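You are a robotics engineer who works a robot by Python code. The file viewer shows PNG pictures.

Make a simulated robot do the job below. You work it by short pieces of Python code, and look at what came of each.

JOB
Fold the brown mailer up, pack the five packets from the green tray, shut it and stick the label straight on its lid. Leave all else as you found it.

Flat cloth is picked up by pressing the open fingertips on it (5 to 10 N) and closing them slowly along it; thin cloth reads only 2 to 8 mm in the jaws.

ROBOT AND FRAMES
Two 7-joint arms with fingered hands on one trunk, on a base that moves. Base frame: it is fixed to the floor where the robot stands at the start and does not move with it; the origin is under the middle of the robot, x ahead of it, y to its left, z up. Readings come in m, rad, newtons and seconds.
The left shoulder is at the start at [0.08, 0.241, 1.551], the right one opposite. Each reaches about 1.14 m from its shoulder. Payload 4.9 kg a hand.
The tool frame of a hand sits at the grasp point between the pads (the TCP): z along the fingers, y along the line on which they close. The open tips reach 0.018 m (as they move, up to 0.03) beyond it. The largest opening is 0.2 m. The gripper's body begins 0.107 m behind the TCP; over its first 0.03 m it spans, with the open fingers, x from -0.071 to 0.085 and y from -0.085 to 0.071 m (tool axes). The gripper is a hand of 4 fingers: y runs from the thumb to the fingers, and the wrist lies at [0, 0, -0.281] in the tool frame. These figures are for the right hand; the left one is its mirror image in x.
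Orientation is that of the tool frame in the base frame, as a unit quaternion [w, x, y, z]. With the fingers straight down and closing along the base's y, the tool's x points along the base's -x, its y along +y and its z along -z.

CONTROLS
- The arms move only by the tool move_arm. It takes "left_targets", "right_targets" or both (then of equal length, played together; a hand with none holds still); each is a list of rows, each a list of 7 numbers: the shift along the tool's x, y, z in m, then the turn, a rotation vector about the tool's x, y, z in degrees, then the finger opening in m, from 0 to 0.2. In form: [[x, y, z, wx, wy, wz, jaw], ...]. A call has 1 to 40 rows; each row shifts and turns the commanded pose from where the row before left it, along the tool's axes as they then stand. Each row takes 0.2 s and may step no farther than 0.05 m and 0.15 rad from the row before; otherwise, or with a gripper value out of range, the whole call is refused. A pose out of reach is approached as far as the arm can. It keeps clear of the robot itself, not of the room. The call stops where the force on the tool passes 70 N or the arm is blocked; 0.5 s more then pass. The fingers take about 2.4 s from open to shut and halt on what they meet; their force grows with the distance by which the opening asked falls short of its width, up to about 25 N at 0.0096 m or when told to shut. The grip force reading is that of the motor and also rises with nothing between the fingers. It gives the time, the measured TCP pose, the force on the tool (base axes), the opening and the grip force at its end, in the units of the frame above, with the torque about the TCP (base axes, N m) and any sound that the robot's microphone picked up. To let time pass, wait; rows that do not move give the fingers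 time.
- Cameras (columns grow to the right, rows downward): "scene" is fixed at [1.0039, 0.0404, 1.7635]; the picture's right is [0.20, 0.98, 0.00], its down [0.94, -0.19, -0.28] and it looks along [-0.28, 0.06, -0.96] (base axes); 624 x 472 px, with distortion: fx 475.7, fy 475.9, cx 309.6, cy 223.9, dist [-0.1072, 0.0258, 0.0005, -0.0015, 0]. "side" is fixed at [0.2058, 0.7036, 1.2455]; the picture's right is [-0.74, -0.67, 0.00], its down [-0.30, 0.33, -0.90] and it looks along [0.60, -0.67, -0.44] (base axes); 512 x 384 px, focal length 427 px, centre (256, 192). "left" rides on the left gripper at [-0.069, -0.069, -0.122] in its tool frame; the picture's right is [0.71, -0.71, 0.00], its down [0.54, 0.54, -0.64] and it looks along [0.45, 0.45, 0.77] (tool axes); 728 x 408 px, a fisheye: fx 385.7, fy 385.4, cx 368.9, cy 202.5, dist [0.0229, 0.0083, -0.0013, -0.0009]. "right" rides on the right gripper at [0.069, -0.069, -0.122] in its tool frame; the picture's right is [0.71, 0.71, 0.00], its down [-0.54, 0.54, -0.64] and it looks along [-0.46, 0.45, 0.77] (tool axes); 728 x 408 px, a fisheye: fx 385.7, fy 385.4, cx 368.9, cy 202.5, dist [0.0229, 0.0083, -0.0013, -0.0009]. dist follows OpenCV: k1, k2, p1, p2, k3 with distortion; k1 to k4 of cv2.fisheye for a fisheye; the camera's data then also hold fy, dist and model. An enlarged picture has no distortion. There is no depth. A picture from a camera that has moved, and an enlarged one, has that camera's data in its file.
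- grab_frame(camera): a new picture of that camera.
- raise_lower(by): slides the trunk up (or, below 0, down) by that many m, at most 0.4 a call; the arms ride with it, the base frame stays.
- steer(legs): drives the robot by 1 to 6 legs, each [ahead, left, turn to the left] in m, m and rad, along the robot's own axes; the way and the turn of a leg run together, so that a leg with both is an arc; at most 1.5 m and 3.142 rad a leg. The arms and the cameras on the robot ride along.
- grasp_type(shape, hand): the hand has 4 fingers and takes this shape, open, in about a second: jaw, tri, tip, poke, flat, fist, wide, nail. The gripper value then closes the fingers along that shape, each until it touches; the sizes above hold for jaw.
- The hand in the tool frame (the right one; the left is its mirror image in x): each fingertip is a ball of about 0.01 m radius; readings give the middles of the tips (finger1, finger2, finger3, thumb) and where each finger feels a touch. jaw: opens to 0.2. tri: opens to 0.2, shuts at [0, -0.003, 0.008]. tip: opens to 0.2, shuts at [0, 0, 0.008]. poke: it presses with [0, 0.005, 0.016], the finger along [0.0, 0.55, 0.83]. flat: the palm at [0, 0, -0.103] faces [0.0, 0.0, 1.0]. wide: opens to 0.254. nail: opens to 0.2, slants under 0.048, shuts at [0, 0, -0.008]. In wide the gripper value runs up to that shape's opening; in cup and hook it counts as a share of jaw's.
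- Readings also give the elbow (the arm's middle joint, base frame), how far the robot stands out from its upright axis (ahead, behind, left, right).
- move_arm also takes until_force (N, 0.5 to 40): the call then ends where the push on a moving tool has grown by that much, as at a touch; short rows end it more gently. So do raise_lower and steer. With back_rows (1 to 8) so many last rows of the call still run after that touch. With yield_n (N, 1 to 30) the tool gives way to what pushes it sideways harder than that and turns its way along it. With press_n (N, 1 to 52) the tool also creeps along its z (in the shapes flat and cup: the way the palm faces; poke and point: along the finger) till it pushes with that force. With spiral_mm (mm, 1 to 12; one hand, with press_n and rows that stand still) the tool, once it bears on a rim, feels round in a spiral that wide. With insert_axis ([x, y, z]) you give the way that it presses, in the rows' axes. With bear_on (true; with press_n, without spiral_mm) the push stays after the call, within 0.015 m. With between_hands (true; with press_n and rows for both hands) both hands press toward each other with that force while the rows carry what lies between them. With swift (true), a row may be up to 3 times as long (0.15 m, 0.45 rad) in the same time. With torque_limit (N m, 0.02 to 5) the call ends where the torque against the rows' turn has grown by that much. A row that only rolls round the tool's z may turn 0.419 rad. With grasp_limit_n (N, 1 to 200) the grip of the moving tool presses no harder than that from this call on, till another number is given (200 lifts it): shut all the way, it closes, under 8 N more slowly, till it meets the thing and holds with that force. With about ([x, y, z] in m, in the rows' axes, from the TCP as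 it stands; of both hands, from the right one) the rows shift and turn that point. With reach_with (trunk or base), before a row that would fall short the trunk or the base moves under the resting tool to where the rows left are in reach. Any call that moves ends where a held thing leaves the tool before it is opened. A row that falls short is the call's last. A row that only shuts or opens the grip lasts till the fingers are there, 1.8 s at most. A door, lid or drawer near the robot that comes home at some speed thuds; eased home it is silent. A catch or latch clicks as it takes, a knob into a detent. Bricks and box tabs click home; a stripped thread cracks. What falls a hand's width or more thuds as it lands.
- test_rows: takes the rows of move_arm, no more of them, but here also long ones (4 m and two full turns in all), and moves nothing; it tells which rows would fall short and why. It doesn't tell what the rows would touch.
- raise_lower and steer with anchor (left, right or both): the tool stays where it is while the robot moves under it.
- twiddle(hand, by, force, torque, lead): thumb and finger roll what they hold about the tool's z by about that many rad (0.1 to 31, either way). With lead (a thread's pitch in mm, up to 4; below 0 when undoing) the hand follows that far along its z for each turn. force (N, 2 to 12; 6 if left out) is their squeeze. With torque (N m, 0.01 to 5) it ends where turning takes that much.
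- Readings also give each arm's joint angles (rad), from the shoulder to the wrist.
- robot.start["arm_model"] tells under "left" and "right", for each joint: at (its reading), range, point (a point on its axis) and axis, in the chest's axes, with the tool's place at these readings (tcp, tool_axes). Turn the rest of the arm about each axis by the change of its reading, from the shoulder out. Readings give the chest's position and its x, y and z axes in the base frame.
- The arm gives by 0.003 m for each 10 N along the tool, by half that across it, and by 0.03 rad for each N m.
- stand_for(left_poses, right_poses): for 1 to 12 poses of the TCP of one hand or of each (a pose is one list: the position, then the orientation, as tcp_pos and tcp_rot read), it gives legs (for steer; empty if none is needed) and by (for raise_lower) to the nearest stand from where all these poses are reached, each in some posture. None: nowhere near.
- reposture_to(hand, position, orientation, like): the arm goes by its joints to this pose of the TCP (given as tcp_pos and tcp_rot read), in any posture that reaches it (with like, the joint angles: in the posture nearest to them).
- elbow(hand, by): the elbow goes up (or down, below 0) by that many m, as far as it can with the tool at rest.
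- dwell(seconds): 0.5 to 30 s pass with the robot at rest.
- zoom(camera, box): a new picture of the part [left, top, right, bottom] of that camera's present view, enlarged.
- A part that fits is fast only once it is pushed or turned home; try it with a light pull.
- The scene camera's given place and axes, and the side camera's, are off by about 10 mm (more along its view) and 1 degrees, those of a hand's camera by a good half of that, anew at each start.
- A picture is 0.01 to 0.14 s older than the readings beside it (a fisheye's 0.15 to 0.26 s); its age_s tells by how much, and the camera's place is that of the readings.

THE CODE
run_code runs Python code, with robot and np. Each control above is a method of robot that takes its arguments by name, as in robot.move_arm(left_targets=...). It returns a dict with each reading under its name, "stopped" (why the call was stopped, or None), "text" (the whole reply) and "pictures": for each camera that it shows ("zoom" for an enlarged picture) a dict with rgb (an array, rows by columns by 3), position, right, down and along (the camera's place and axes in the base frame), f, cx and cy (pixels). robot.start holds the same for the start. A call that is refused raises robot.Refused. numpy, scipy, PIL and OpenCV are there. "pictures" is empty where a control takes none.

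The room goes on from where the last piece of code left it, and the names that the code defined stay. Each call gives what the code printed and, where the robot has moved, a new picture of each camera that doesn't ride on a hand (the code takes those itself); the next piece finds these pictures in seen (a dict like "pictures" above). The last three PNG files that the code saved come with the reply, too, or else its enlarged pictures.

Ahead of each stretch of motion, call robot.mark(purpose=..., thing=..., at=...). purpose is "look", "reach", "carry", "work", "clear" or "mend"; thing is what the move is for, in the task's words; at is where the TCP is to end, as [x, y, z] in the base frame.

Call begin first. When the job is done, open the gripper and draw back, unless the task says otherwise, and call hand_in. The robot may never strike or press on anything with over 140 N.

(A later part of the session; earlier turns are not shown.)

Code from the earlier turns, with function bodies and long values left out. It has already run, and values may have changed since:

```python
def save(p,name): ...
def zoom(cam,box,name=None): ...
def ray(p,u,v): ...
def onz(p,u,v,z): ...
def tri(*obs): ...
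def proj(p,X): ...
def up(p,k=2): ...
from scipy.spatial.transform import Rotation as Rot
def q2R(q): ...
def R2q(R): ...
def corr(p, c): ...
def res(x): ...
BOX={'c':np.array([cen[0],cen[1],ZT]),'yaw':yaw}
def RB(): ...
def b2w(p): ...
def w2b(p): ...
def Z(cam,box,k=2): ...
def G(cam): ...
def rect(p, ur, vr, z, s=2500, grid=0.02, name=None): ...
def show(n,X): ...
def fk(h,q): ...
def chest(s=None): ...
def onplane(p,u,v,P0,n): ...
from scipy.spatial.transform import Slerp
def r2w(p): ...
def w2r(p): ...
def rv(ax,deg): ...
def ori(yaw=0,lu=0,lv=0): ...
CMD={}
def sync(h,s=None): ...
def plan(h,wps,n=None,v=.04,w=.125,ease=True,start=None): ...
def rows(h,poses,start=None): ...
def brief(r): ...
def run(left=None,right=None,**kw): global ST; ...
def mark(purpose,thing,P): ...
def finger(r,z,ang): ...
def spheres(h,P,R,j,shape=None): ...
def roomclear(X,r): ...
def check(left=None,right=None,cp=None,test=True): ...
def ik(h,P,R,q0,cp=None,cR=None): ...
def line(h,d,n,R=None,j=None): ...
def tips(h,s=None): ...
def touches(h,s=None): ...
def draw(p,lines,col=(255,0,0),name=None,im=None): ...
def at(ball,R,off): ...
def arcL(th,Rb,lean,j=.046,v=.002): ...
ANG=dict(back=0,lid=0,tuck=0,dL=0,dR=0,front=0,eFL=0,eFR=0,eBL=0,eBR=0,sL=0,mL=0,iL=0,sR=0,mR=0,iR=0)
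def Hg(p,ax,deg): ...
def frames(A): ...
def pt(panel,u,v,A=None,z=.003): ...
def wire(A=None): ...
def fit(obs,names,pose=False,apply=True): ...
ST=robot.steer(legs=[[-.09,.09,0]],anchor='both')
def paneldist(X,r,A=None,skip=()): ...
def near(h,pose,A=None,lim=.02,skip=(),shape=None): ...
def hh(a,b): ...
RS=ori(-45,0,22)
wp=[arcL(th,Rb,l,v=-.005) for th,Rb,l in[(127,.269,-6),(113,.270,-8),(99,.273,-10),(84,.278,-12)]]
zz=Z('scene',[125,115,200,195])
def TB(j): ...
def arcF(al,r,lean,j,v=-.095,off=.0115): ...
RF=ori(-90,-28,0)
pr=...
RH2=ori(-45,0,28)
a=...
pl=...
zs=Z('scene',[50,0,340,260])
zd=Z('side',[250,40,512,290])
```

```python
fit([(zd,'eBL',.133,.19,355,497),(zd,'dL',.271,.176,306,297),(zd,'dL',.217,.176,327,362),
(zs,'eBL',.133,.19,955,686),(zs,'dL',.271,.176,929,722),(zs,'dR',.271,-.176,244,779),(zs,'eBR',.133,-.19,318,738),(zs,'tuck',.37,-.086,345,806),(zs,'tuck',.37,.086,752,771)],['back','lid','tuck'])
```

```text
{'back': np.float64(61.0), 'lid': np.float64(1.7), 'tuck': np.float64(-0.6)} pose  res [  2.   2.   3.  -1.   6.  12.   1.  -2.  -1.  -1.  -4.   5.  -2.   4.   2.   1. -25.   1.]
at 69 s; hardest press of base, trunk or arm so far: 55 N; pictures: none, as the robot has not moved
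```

```python
BOX['c']+=RB()@[-.001,0,0]
pl=plan('left',[(b2w([.036,.095,.036]),RH2,.012),(b2w([.05,.095,.034]),RH2,.012),(b2w([.052,.095,.0165]),RH2,.012)],n=6)
pr=plan('right',[(at([-.172,-.095,-.004],RF,TB(.1)),RF,.1),(at([-.162,-.095,-.02],RF,TB(.1)),RF,.1),arcF(0,.066,-28,.1,off=.017)],n=6)
arc=[(15,.065,-28,.1),(30,.063,-28,.1),(50,.061,-28,.1),(70,.059,-28,.095),(90,.058,-28,.09),(110,.057,-28,.085),(130,.056,-28,.08),(145,.056,-28,.08),(160,.056,-28,.08)]
pr2=plan('right',[arcF(*a) for a in arc],start=pr[-1],n=15)
for a_ in arc[4:]:
    A=dict(ANG,front=a_[0]); a=arcF(*a_); print(a_[0],near('right',a,A,.012),near('left',pl[-1],A,.012),hh(pl[-1],a))
print([near('right',a,lim=.006) for a in pr]); check(pl,pr+pr2)
```

```text
90 {'front': (-0.001, 26)} {'base': (-0.01, 12), 'back': (0.0, 12), 'lid': (0.01, 2), 'eBL': (-0.006, 9), 'sL': (0.007, 12)} 0.055
110 {'front': (-0.001, 26)} {'base': (-0.01, 12), 'back': (0.0, 12), 'lid': (0.01, 2), 'eBL': (-0.006, 9), 'sL': (0.007, 12)} 0.04
130 {'front': (-0.001, 26)} {'base': (-0.01, 12), 'back': (0.0, 12), 'lid': (0.01, 2), 'eBL': (-0.006, 9), 'sL': (0.007, 12)} 0.026
145 {'front': (-0.001, 26)} {'base': (-0.01, 12), 'back': (0.0, 12), 'lid': (0.01, 2), 'eBL': (-0.006, 9), 'sL': (0.007, 12)} 0.018
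160 {'front': (-0.001, 26)} {'base': (-0.01, 12), 'back': (0.0, 12), 'lid': (0.01, 2), 'eBL': (-0.006, 9), 'sL': (0.007, 12)} 0.014
[{}, {}, {}, {}, {'front': (-0.001, 25)}, {'front': (-0.008, 25)}]
rows 21 {('left', 'table'): (-0.007, 5), ('right', 'table'): (0.02, 20), 'hands': (0.014, 20)}
  q end {'left': array([-0.44,  0.32, -0.  ,  0.91,  0.52, -1.12,  0.92]), 'right': array([ 0.15, -0.32,  0.03,  1.73,  0.05, -0.93, -0.08])}
  test: every row is in reach
left fingertips at the last pose, as now bent (base frame): [[0.611, -0.03, 0.795], [0.611, -0.013, 0.788], [0.592, -0.01, 0.788], [0.589, -0.027, 0.795]]
right fingertips at the last pose, as now bent (base frame): [[0.551, -0.052, 0.852], [0.598, -0.203, 0.861], [0.521, -0.342, 0.852], [0.494, -0.192, 0.806]]
at 69 s; hardest press of base, trunk or arm so far: 55 N; pictures: scene, side
```

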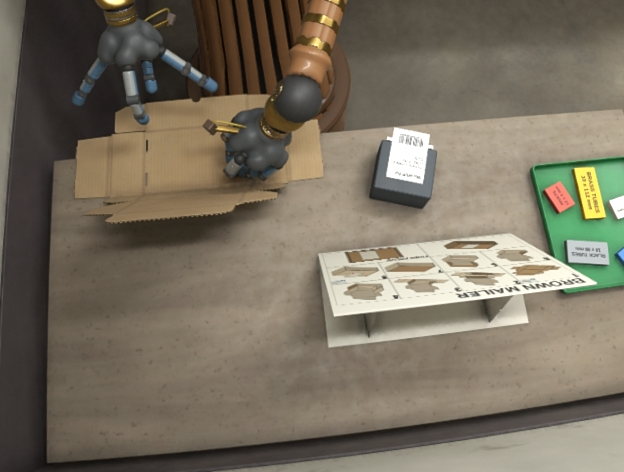

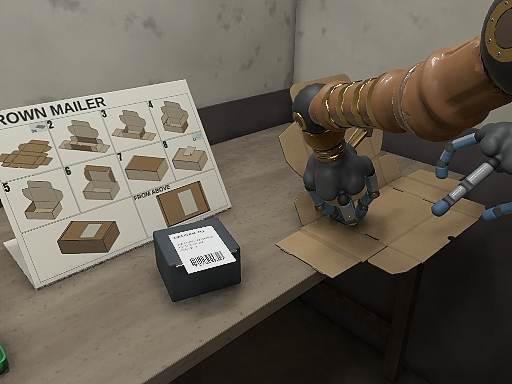

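```python
pl=plan('left',[(b2w([.034,.095,.034]),RH2,.012),(b2w([.042,.095,.032]),RH2,.012),(b2w([.042,.095,.0155]),RH2,.012)],n=5)
pr=plan('right',[(at([-.173,-.095,-.004],RF,TB(.1)),RF,.1),(at([-.166,-.095,-.021],RF,TB(.1)),RF,.1),arcF(0,.068,-28,.1,off=.021)],n=6)
mark('reach','brown mailer',pr[-1][0])
run(pl,pr); print(touches('left'),touches('right'))
if w2r(ST['right_elbow'])[1]>-.25 and not ST['stopped']:
    pr2=plan('right',[arcF(*a) for a in arc],n=16)
    mark('work','brown mailer',pr2[-1][0])
    run(None,pr2+[pr2[-1]]*2); print(touches('left'),touches('right'),tips('right'))
ANG.update(front=160)
zs=Z('scene',[50,0,340,260]); draw(zs,wire(),name='b.png'); zd=Z('side',[250,40,512,290]); draw(zd,wire(),name='a.png')
```

```text
t 70.6 stopped None
left box [0.0458 0.0956 0.0215] err [0.0038 0.0002 0.006 ] 0.3deg F [-0.9  2.9 15. ] w 0.0122 gf 0.0 elbow(room) [-0.43  0.38  0.43]
right box [-0.0948 -0.094   0.0143] err [ 0.0001  0.001  -0.0014] 0.2deg F [ 0.  -0.2  0.2] w 0.0995 gf 0.1 elbow(room) [-0.7  -0.2   0.45]
  > left_touch: [-, [0.0036, 0.0086, 0.0143], [0.0072, 0.0021, 0.0153], -]
  > left joints allow a turn about the tool's z of: [4.189, -2.094]
  > right joints allow a turn about the tool's z of: [1.571, -4.887]
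  > hardest press of base, trunk or arm so far: 55 N
  > stops so far: 1
[None, [0.0494, 0.0965, 0.0048], [0.0422, 0.0943, 0.0049], None] None
t 74.7 stopped None
left box [0.0527 0.0944 0.0273] err [ 0.0105 -0.0017  0.0118] 1.2deg F [ 7.6  0.6 25.2] w 0.0122 gf 0.1 elbow(room) [-0.43  0.38  0.43]
right box [ 0.0118 -0.0944  0.0594] err [-0.0012  0.0008 -0.0026] 0.6deg F [-2.9 -2.5 -1. ] w 0.0791 gf 0.2 elbow(room) [-0.63 -0.17  0.42]
  > left_mean force: [6.9, -1.62, 26.6]
  > left_touch: [-, [0.0046, 0.0156, 0.02], [0.0147, 0.0064, 0.0207], -]
  > right_mean force: [-3.62, -1.91, -1.21]
  > right_touch: [-, -, -, [0.0024, -0.043, 0.0075]]
  > right joints allow a turn about the tool's z of: [3.142, -4.538]
  > hardest press of base, trunk or arm so far: 55 N
  > stops so far: 1
[None, [0.061, 0.0976, 0.0031], [0.0473, 0.0979, 0.0019], None] [None, None, None, [-0.0228, -0.0923, 0.0328]] [[ 0.0049  0.0519  0.0699]
 [ 0.0588 -0.0939  0.0749]
 [ 0.0075 -0.2384  0.0693]
 [-0.0291 -0.0946  0.028 ]]
at 75 s; hardest press of base, trunk or arm so far: 55 N; pictures: scene, side, b.png, a.png
```

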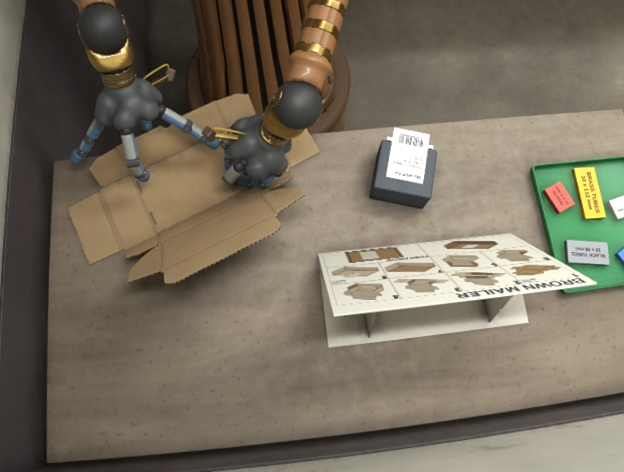

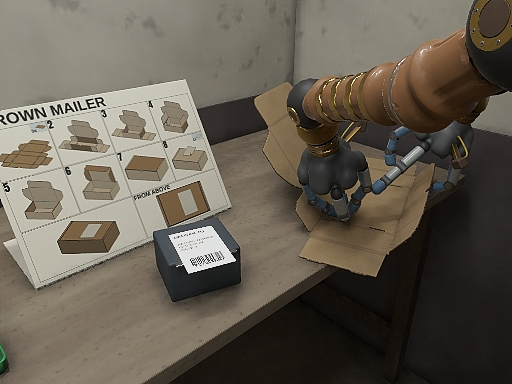

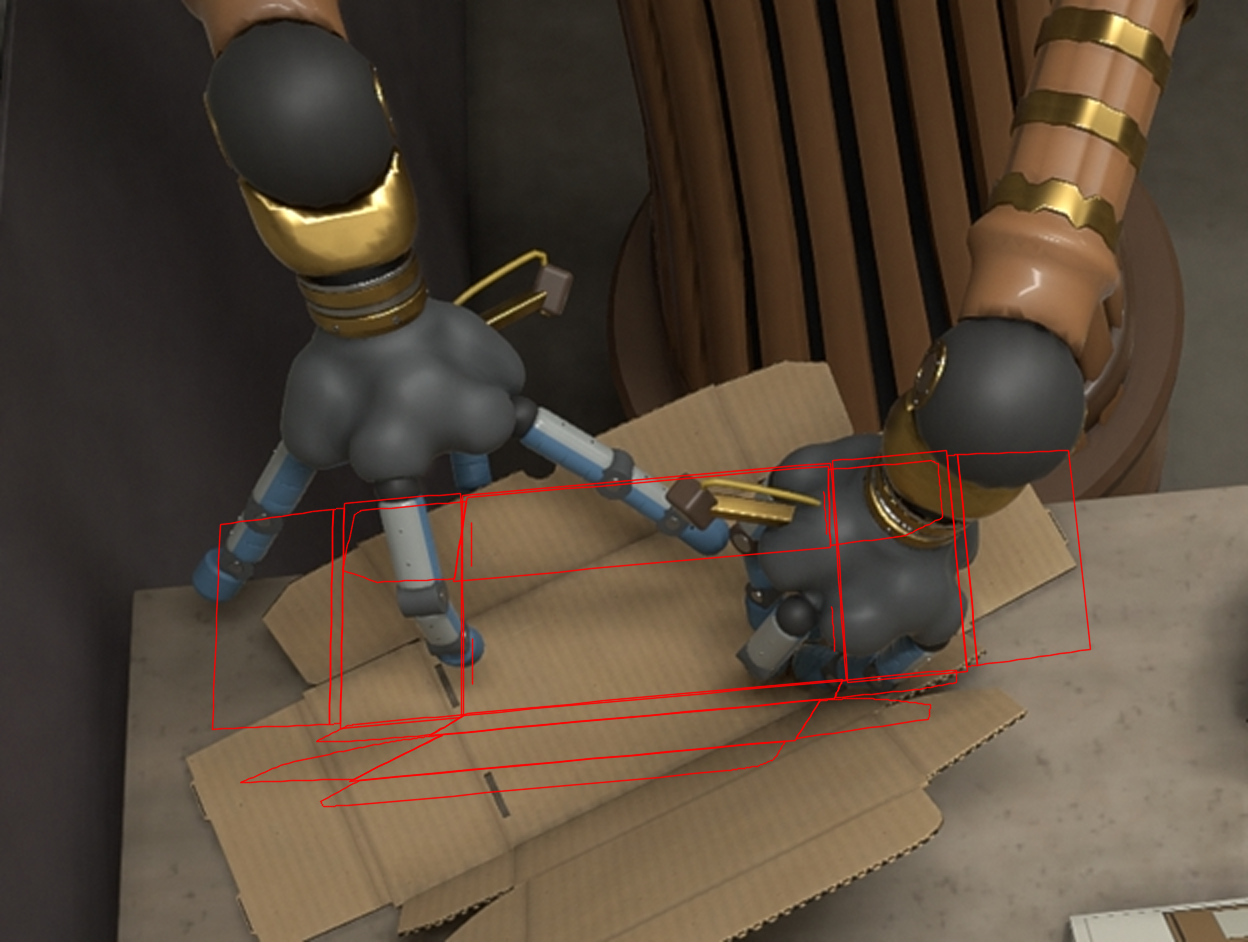

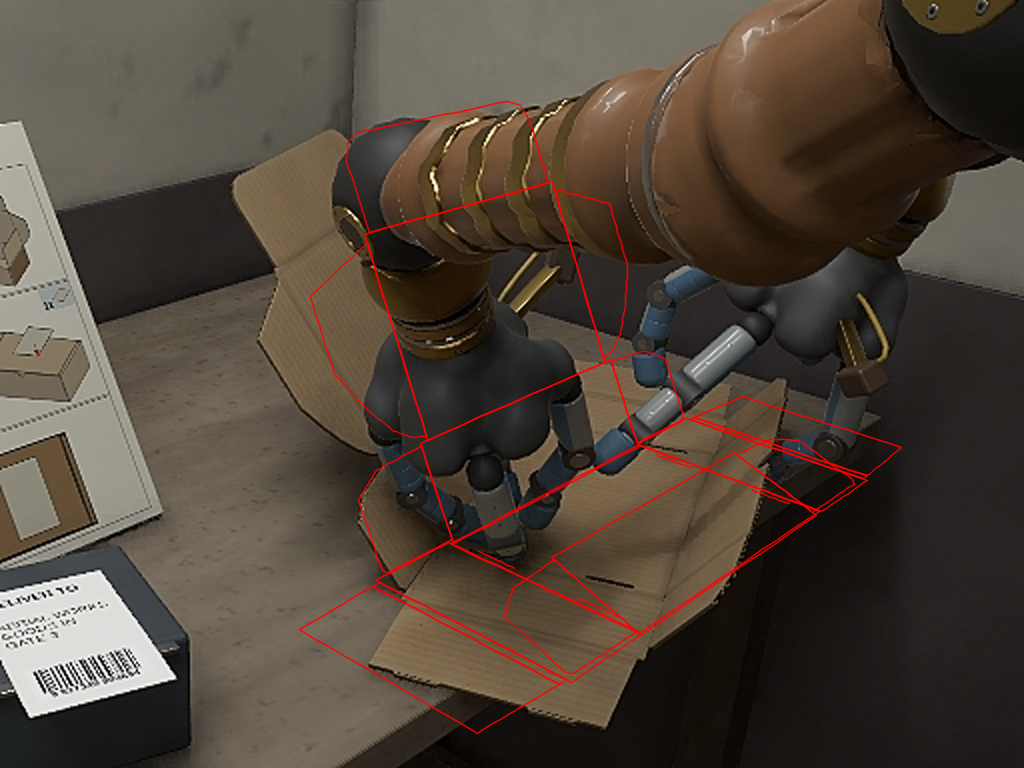

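```python
zs=Z('scene',[50,50,340,310]); save(zs,'b.png'); zd=Z('side',[240,70,512,300]); save(zd,'a.png'); zr=up(G('right')); save(zr,'c.png')
```

```text
at 75 s; hardest press of base, trunk or arm so far: 55 N; pictures: b.png, a.png, c.png
```

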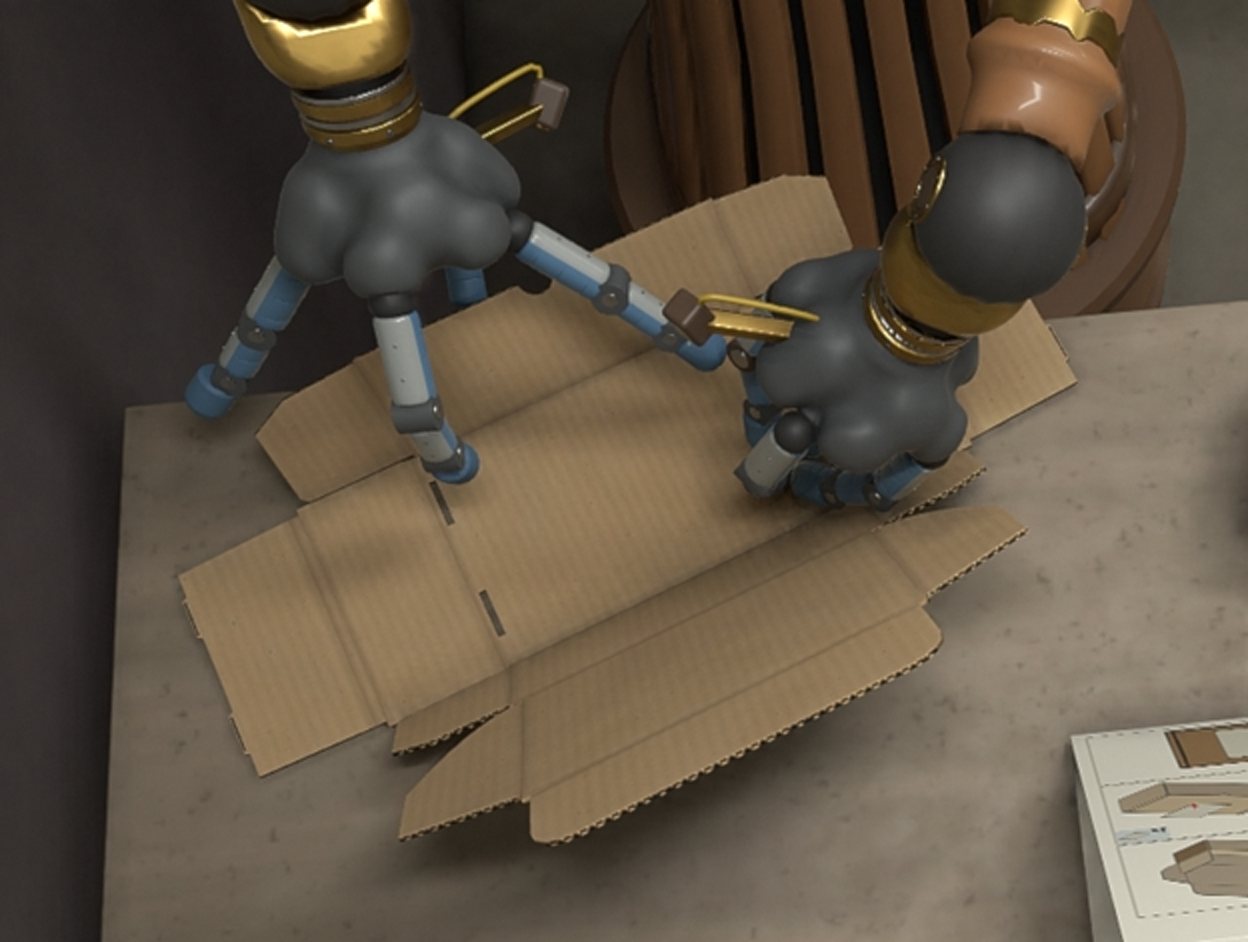

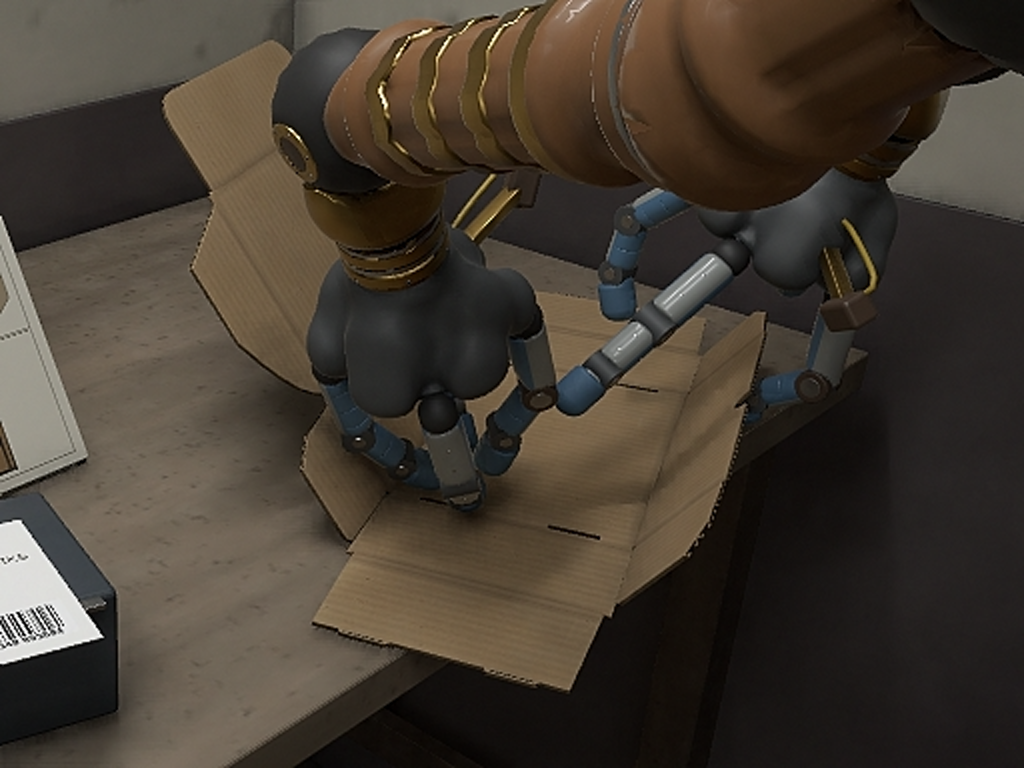

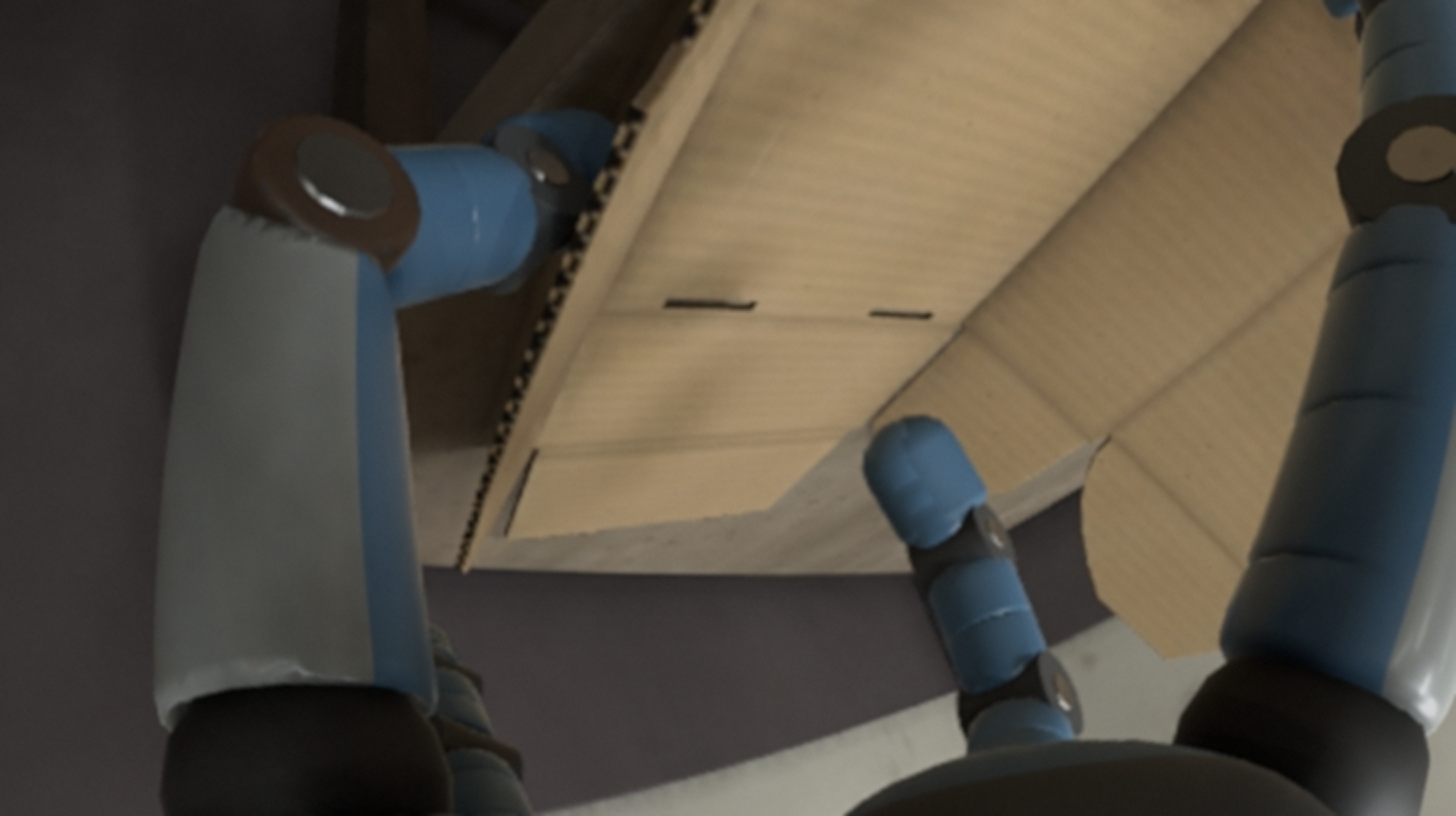

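```python
ANG.update(front=40,back=55)
fit([(zs,'base',-.0405,-.1143,441,503),(zs,'base',.0405,-.1143,492,613),(zs,'iR',-.07,-.276,179,577),(zs,'iR',.07,-.276,260,774),(zs,'iL',.07,.276,1077,381),
(zd,'iL',.07,.276,314,623),(zd,'iL',-.07,.276,571,688),(zd,'base',-.0405,.1143,574,532),
(zs,'eFR',-.133,-.19,257,434),(zs,'eFL',-.133,.19,824,177),(zs,'front',-.151,.118,714,199),(zd,'eFR',-.133,-.19,762,314),
(zs,'eBR',.133,-.19,393,752),(zs,'eBL',.133,.19,986,468),(zs,'dR',.271,-.176,400,838),(zs,'dL',.271,.176,1026,530),(zd,'dL',.271,.176,191,268),(zd,'eBL',.133,.19,301,466)],['front','back','lid'],pose=True)
print(w2r(BOX['c']),np.degrees(BOX['yaw'])); print(touches('left'),touches('right'),tips('right'),tips('left'))
draw(zs,wire(),name='b.png'); draw(zd,wire(),name='a.png')
```

```text
{'front': np.float64(50.4), 'back': np.float64(51.6), 'lid': np.float64(2.5)} pose [ 49.  -13.7  21.9] res [ 2. -1.  0. -0.  1. -1. -1.  1.  2.  0. -1.  2. -2.  7.  0.  1. -1.  0.  2. -1. -4. -2. -4.  1. -1.  2. -1. -1. -5.  3. -0.  1.  1. -0.  2.  6.]
[-0.0724 -0.0097  0.    ] 15.705478414877602
[None, [0.0496, 0.0943, 0.0031], [0.037, 0.0996, 0.0019], None] [None, None, None, [-0.099, -0.0507, 0.0328]] [[-0.0195  0.0728  0.0699]
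 [-0.0239 -0.0826  0.0749]
 [-0.1254 -0.1976  0.0693]
 [-0.1057 -0.0505  0.028 ]] [[0.0457 0.0779 0.0259]
 [0.055  0.0959 0.0135]
 [0.033  0.1062 0.014 ]
 [0.0248 0.0862 0.0248]]
at 75 s; hardest press of base, trunk or arm so far: 55 N; pictures: b.png, a.png
```

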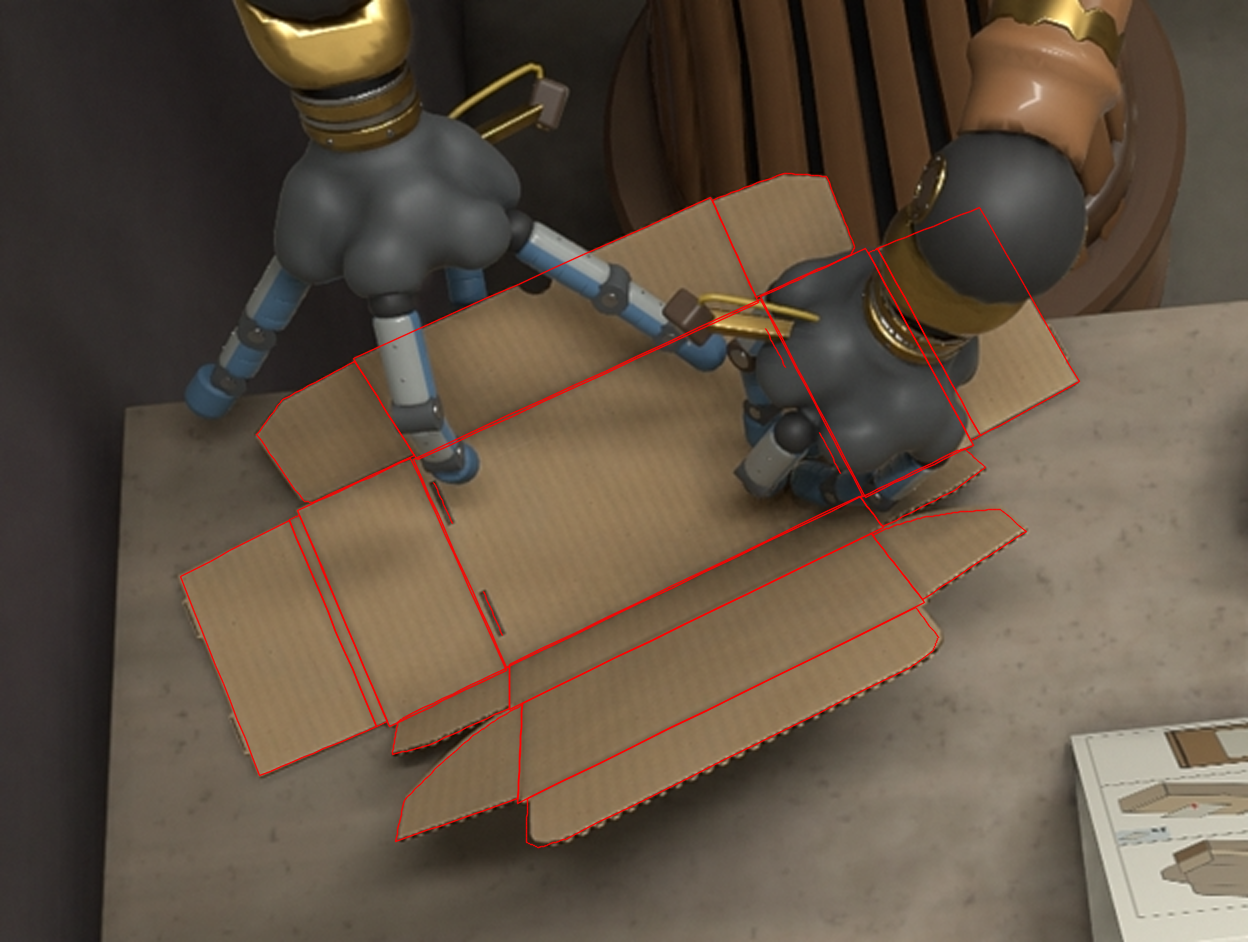

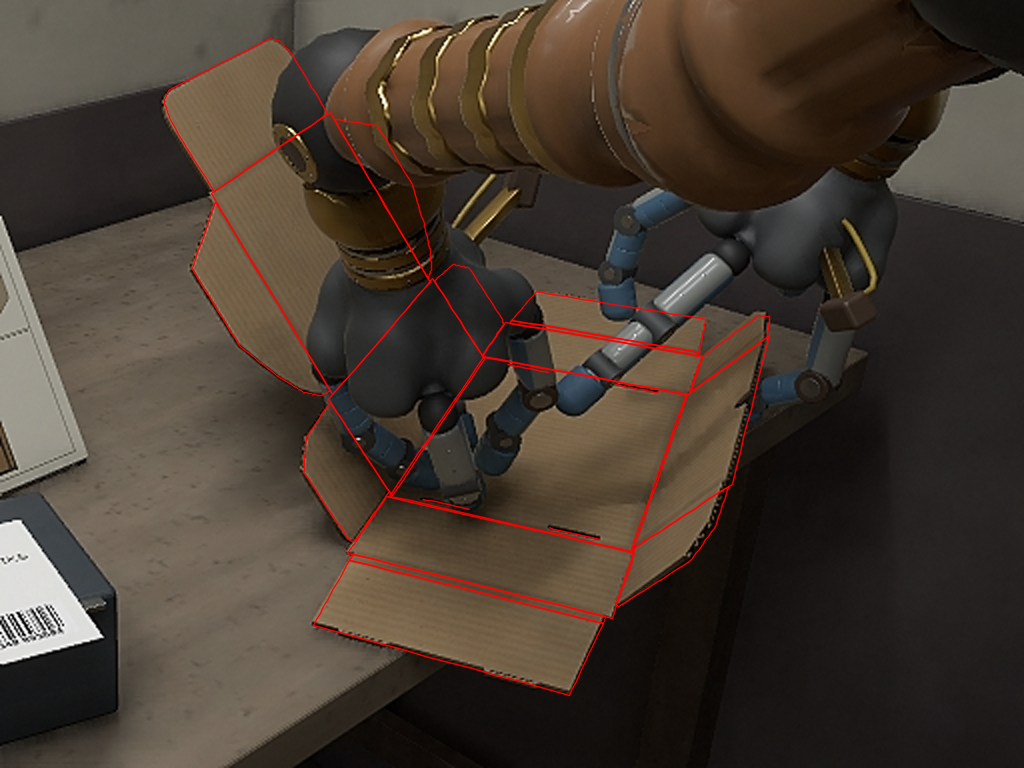

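```python
F1=[.1445,0,-.012]
def arcS(al,r,v=.085,off=.0115,R=None):
    a=np.radians(al); R=RSF if R is None else R
    return (at([-.076-r*np.cos(a)-off*np.sin(a),v,.0015+r*np.sin(a)-off*np.cos(a)],R,F1),R,.04)
RSF=ori(-148,-7,-3)
Lnow=(np.array(ST['left_tcp_pos']),q2R(ST['left_tcp_rot']),.012)
for al,r,o_ in[(20,.072,.022),(35,.066,.014),(60,.062,.0115),(90,.06,.0115),(120,.058,.0115),(135,.057,.0115),(147,.056,.0115),(160,.056,.0115)]:
    A=dict(ANG,front=al); a=arcS(al,r,off=o_); print(al,near('right',a,A,.012),{k:v for k,v in near('left',Lnow,A,.012).items() if k in('front','eFL')},hh(Lnow,a),round(roomclear(*spheres('right',*a))['table'],3))
print(near('left',Lnow))
P0,R0,j0=CMD['right']
w1=(P0+RB()@[-.045,0,.012],R0,.08)
Rm=Slerp([0,1],Rot.from_matrix([R0,RSF]))(.6).as_matrix()
w2=(at([-.13,.082,.095],Rm,F1),Rm,.05)
w3=(at([-.172,.085,.045],RSF,F1),RSF,.04); w4=(at([-.168,.085,.012],RSF,F1),RSF,.04)
pr=plan('right',[w1,w2,w3,w4,arcS(20,.072,off=.022)],v=.035)
for A in(dict(ANG,front=25),dict(ANG,front=38)): print([near('right',a,A,lim=.008) for a in pr])
check(None,pr)
```

```text
20 {'front': (0.009, 4)} {} 0.151 1
35 {'front': (0.003, 5)} {} 0.129 1
60 {'front': (0.0, 5)} {} 0.102 1
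90 {'front': (-0.0, 5)} {} 0.071 1
120 {'front': (-0.001, 5)} {} 0.044 0.045
135 {'front': (-0.001, 5)} {} 0.037 0.038
147 {'front': (-0.002, 5)} {} 0.036 0.03
160 {'front': (-0.002, 5)} {} 0.031 0.019
{'base': (0.001, 19), 'back': (0.007, 9), 'dL': (0.019, 8), 'eBL': (0.004, 9), 'sL': (0.009, 19)}
[{'front': (0.001, 26)}, {'front': (-0.003, 26)}, {}, {}, {}, {}, {}, {}, {}, {}, {}]
[{'front': (-0.012, 26)}, {'front': (-0.004, 26)}, {}, {}, {}, {}, {}, {}, {}, {}, {}]
rows 11 {('left', 'table'): (-0.008, 0), 'hands': (0.023, 0)}
  q end {'left': array([-0.45,  0.29, -0.  ,  0.96,  0.51, -1.13,  0.93]), 'right': array([ 0.25, -0.5 ,  0.06,  1.71,  0.15, -1.14,  0.38])}
  test: every row is in reach
right fingertips at the last pose, as now bent (base frame): [[0.42, -0.074, 0.786], [0.362, -0.212, 0.746], [0.228, -0.287, 0.745], [0.288, -0.145, 0.744]]
at 75 s; hardest press of base, trunk or arm so far: 55 N; pictures: scene, side
```

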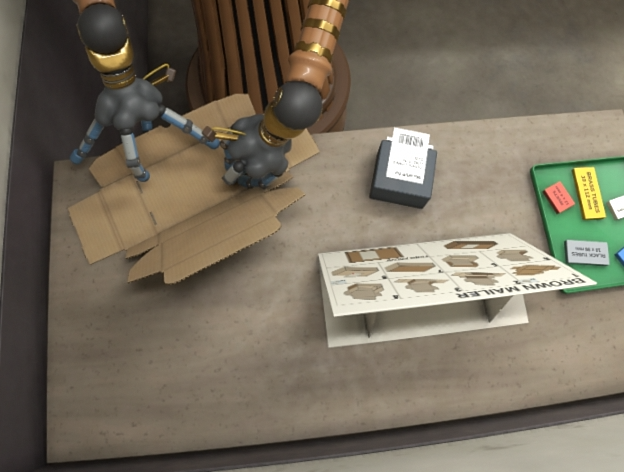

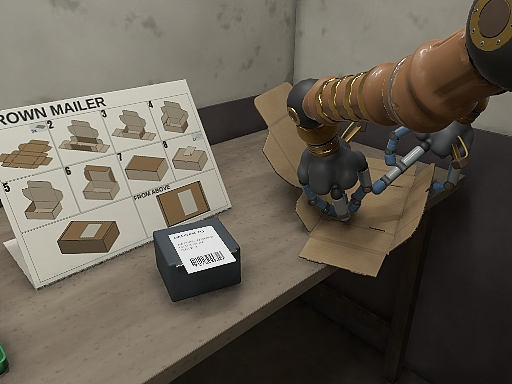

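```python
pr=plan('right',[w1,w2,w3,(at([-.17,.085,.008],RSF,F1),RSF,.04)],v=.035)
mark('mend','brown mailer',pr[-1][0])
run(None,pr); print(touches('left'),touches('right'),tips('right'))
ANG.update(front=25)
zs=Z('scene',[50,50,340,310]); draw(zs,wire(),name='b.png'); zd=Z('side',[240,70,512,300]); draw(zd,wire(),name='a.png')
```

```text
t 77.4 stopped None
left box [0.0404 0.0944 0.026 ] err [ 0.0102 -0.0018  0.0105] 1.1deg F [ 7.4 -2.4 24.2] w 0.0121 gf 0.0 elbow(room) [-0.43  0.38  0.44]
right box [-0.289   0.0097 -0.0235] err [ 0.0009  0.0004 -0.0007] 0.4deg F [-1.1  0.4  1. ] w 0.0393 gf 0.1 elbow(room) [-0.74 -0.17  0.46]
  > left_touch: [-, [0.0057, 0.0144, 0.0203], [0.015, 0.004, 0.0202], -]
  > right joints allow a turn about the tool's z of: [1.222, -5.236]
  > hardest press of base, trunk or arm so far: 55 N
  > stops so far: 1
[None, [0.0476, 0.0947, 0.0015], [0.0345, 0.0993, 0.0017], None] None [[-0.1682  0.0867  0.0088]
 [-0.2748 -0.0157 -0.0151]
 [-0.411  -0.0671 -0.0324]
 [-0.3063  0.0338 -0.0157]]
at 77 s; hardest press of base, trunk or arm so far: 55 N; pictures: scene, side, b.png, a.png
```

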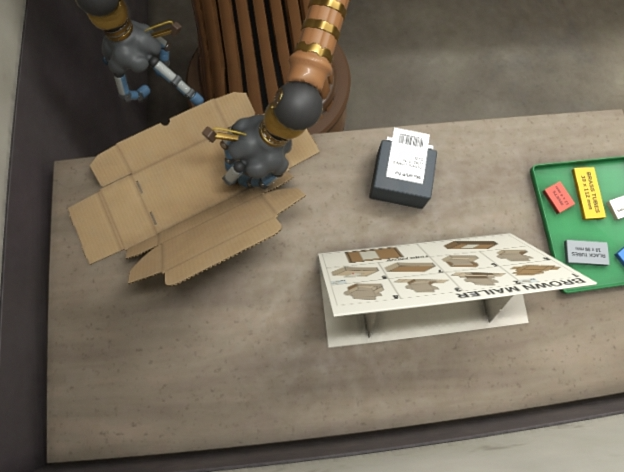

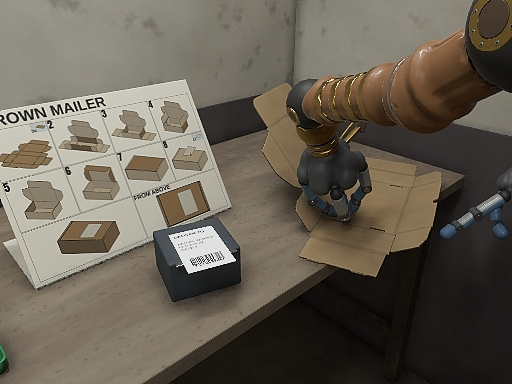

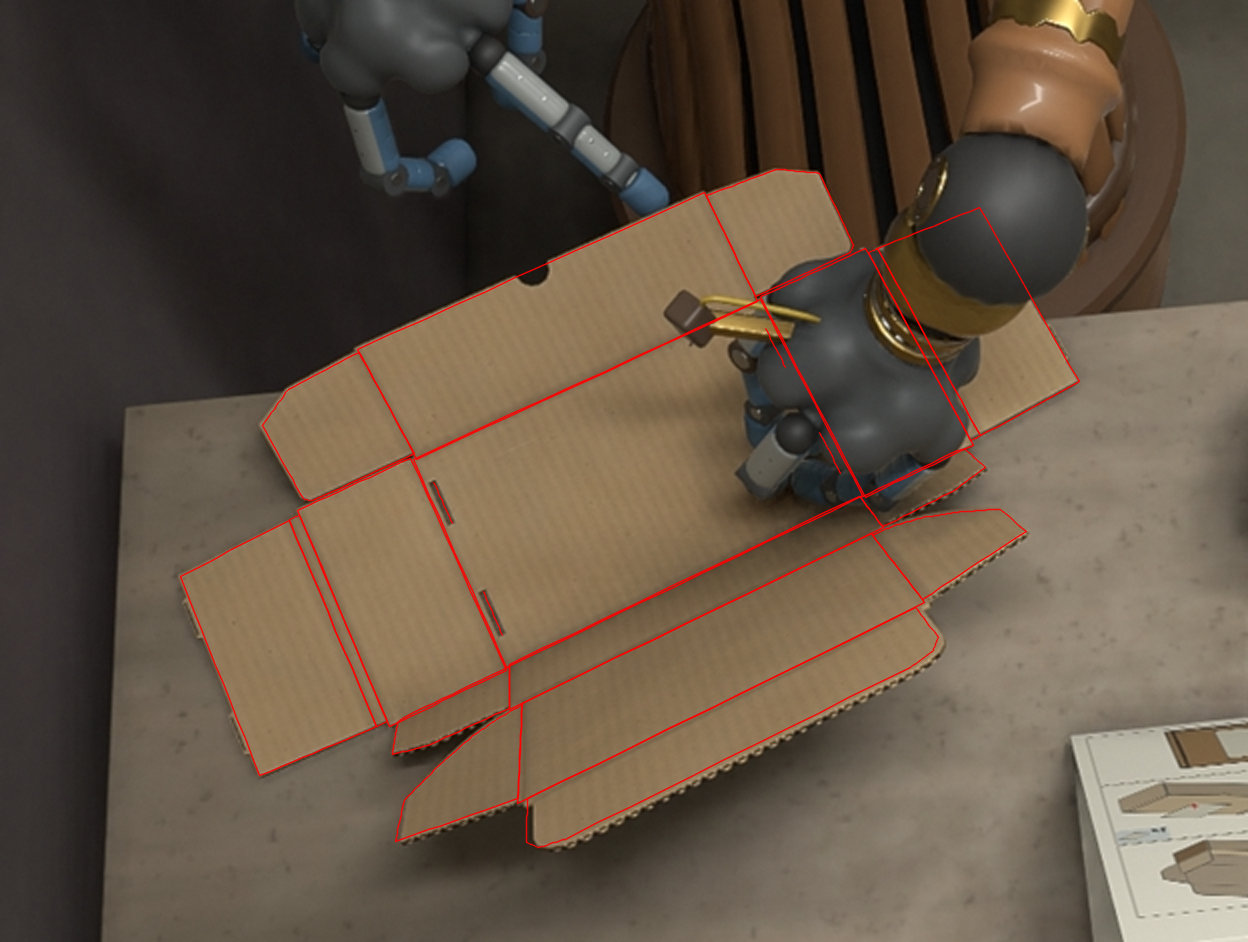

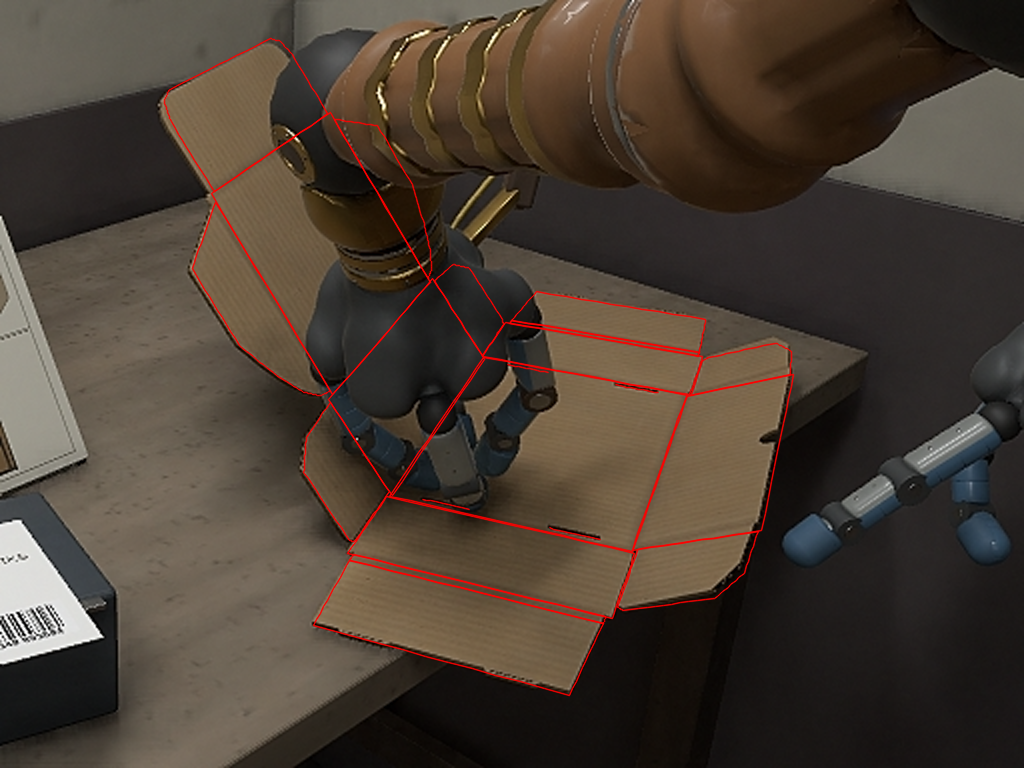

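```python
pr=plan('right',[arcS(al,r,v=.09,off=o_) for al,r,o_ in[(26,.07,.018),(40,.065,.013),(60,.062,.0115),(80,.06,.0115),(100,.059,.0115)]],v=.014)
mark('work','brown mailer',arcS(165,.056,v=.09)[0])
run(None,pr); print(touches('left'),touches('right'))
ANG.update(front=100)
zs=Z('scene',[50,50,340,310]); draw(zs,wire(),name='b.png')
```

```text
t 79.9 stopped None
left box [0.0401 0.0953 0.0258] err [ 0.0097 -0.001   0.0103] 0.8deg F [ 5.7 -1.4 23.9] w 0.0114 gf 0.0 elbow(room) [-0.43  0.38  0.44]
right box [-0.1981  0.0156  0.0299] err [-0.0013  0.0007 -0.0009] 0.7deg F [-3.5  0.6 -1.8] w 0.0398 gf 0.0 elbow(room) [-0.68 -0.15  0.43]
  > left_touch: [-, [0.0059, 0.0135, 0.0184], [0.0146, 0.0048, 0.019], -]
  > right_touch: [[0.1594, 0.0063, -0.0137], -, -, -]
  > right joints allow a turn about the tool's z of: [1.92, -4.887]
  > hardest press of base, trunk or arm so far: 55 N
  > stops so far: 1
[None, [0.0466, 0.0964, 0.0032], [0.0351, 0.1007, 0.0025], None] [[-0.0633, 0.0952, 0.0638], None, None, None]
at 80 s; hardest press of base, trunk or arm so far: 55 N; pictures: scene, side, b.png
```

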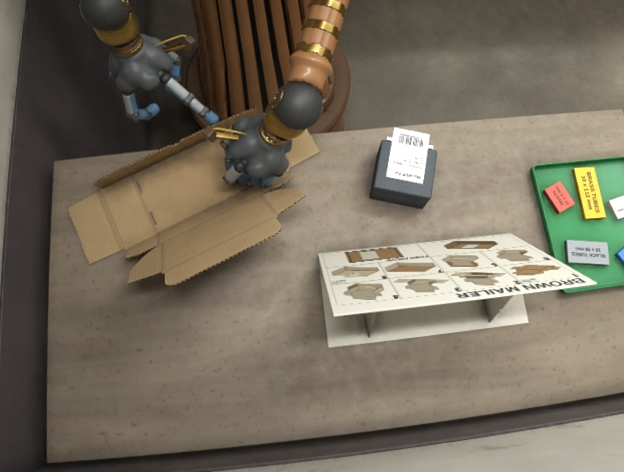

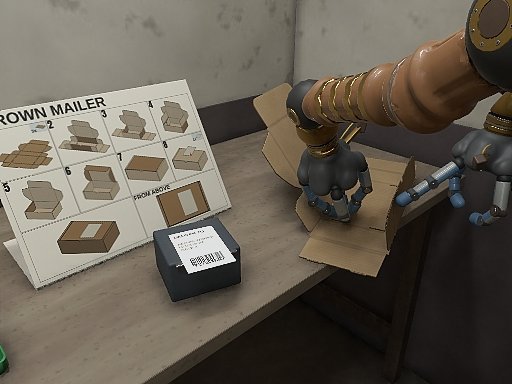

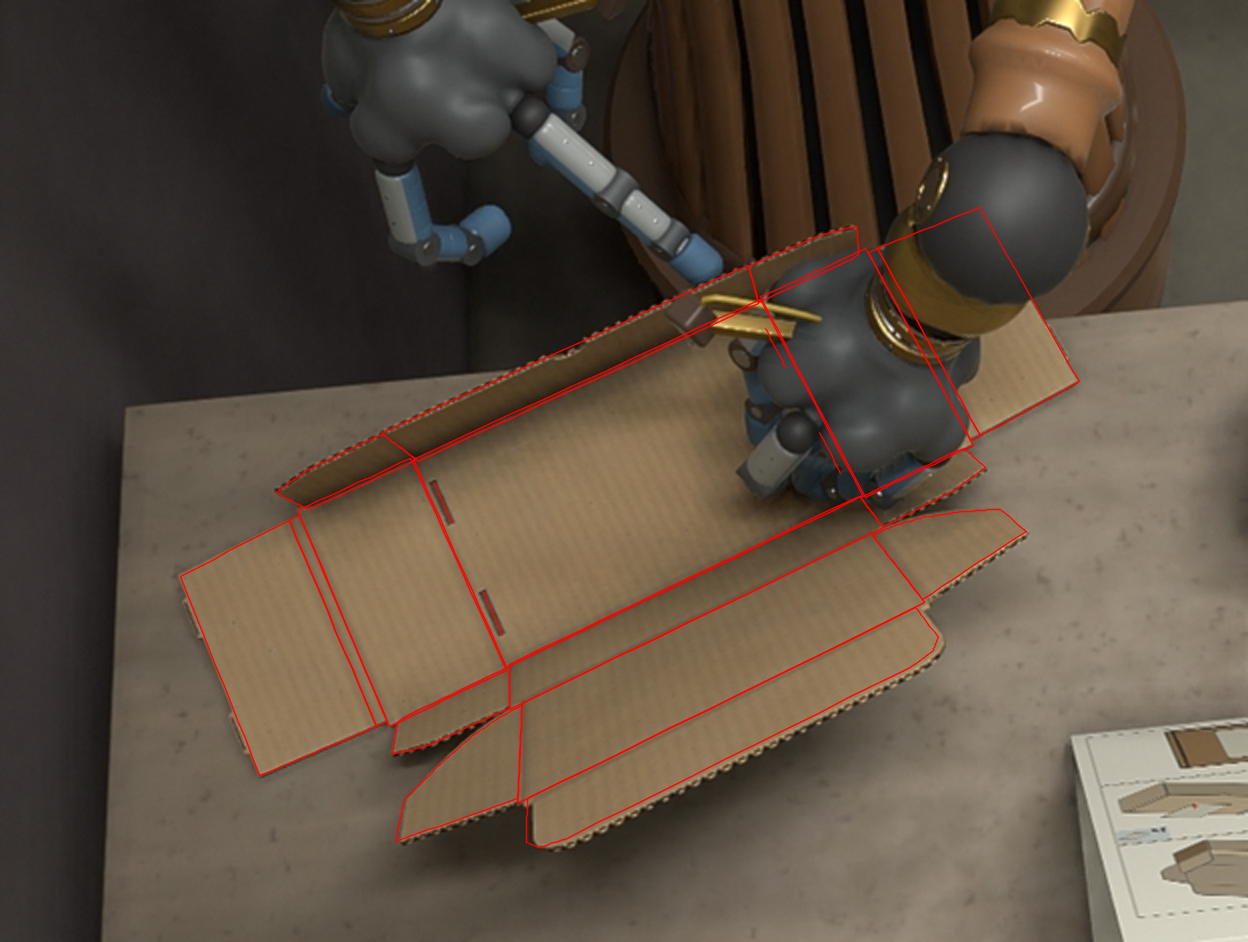

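```python
pr=plan('right',[arcS(al,r,v=.09) for al,r in[(115,.058),(130,.057),(145,.056),(156,.056),(165,.056)]],v=.009,ease=False)
run(None,pr,until_force=9); print(touches('left'),touches('right'),tips('right'))
ANG.update(front=165)
zs=Z('scene',[50,50,340,310]); draw(zs,wire(),name='b.png'); zd=Z('side',[240,70,512,300]); draw(zd,wire(),name='a.png')
```

```text
t 82.7 stopped stopped in row 7 (right hand): the force on the tool changed by as much as was asked; the commanded pose now lies on the row's line, as far along as the tool got
left box [0.0413 0.0924 0.0313] err [ 0.0117 -0.0035  0.0158] 1.0deg F [ 0.7 -3.4 10.6] w 0.011 gf 0.0 elbow(room) [-0.43  0.37  0.43]
right box [-0.1576  0.015   0.0126] err [0. 0. 0.] 0.0deg F [-3.2  0.1  1.4] w 0.0398 gf 0.1 elbow(room) [-0.65 -0.13  0.42]
  > left_touch: [-, [0.0108, 0.0174, 0.0213], [0.0199, 0.0083, 0.0206], -]
  > right_touch: [[0.1579, 0.0042, -0.0147], -, -, -]
  > right joints allow a turn about the tool's z of: [2.443, -4.887]
  > hardest press of base, trunk or arm so far: 55 N
  > stops so far: 1
  > stopped in row 7 (right hand): the force on the tool changed by as much as was asked; the commanded pose now lies on the row's line, as far along as the tool got
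[None, [0.0489, 0.0974, 0.0032], [0.037, 0.1025, 0.0036], None] [[-0.0264, 0.0954, 0.051], None, None, None] [[-0.032   0.0951  0.0572]
 [-0.1425 -0.0111  0.0207]
 [-0.2774 -0.0629  0.0025]
 [-0.1753  0.0389  0.0203]]
at 83 s; hardest press of base, trunk or arm so far: 55 N; pictures: scene, side, b.png, a.png
```

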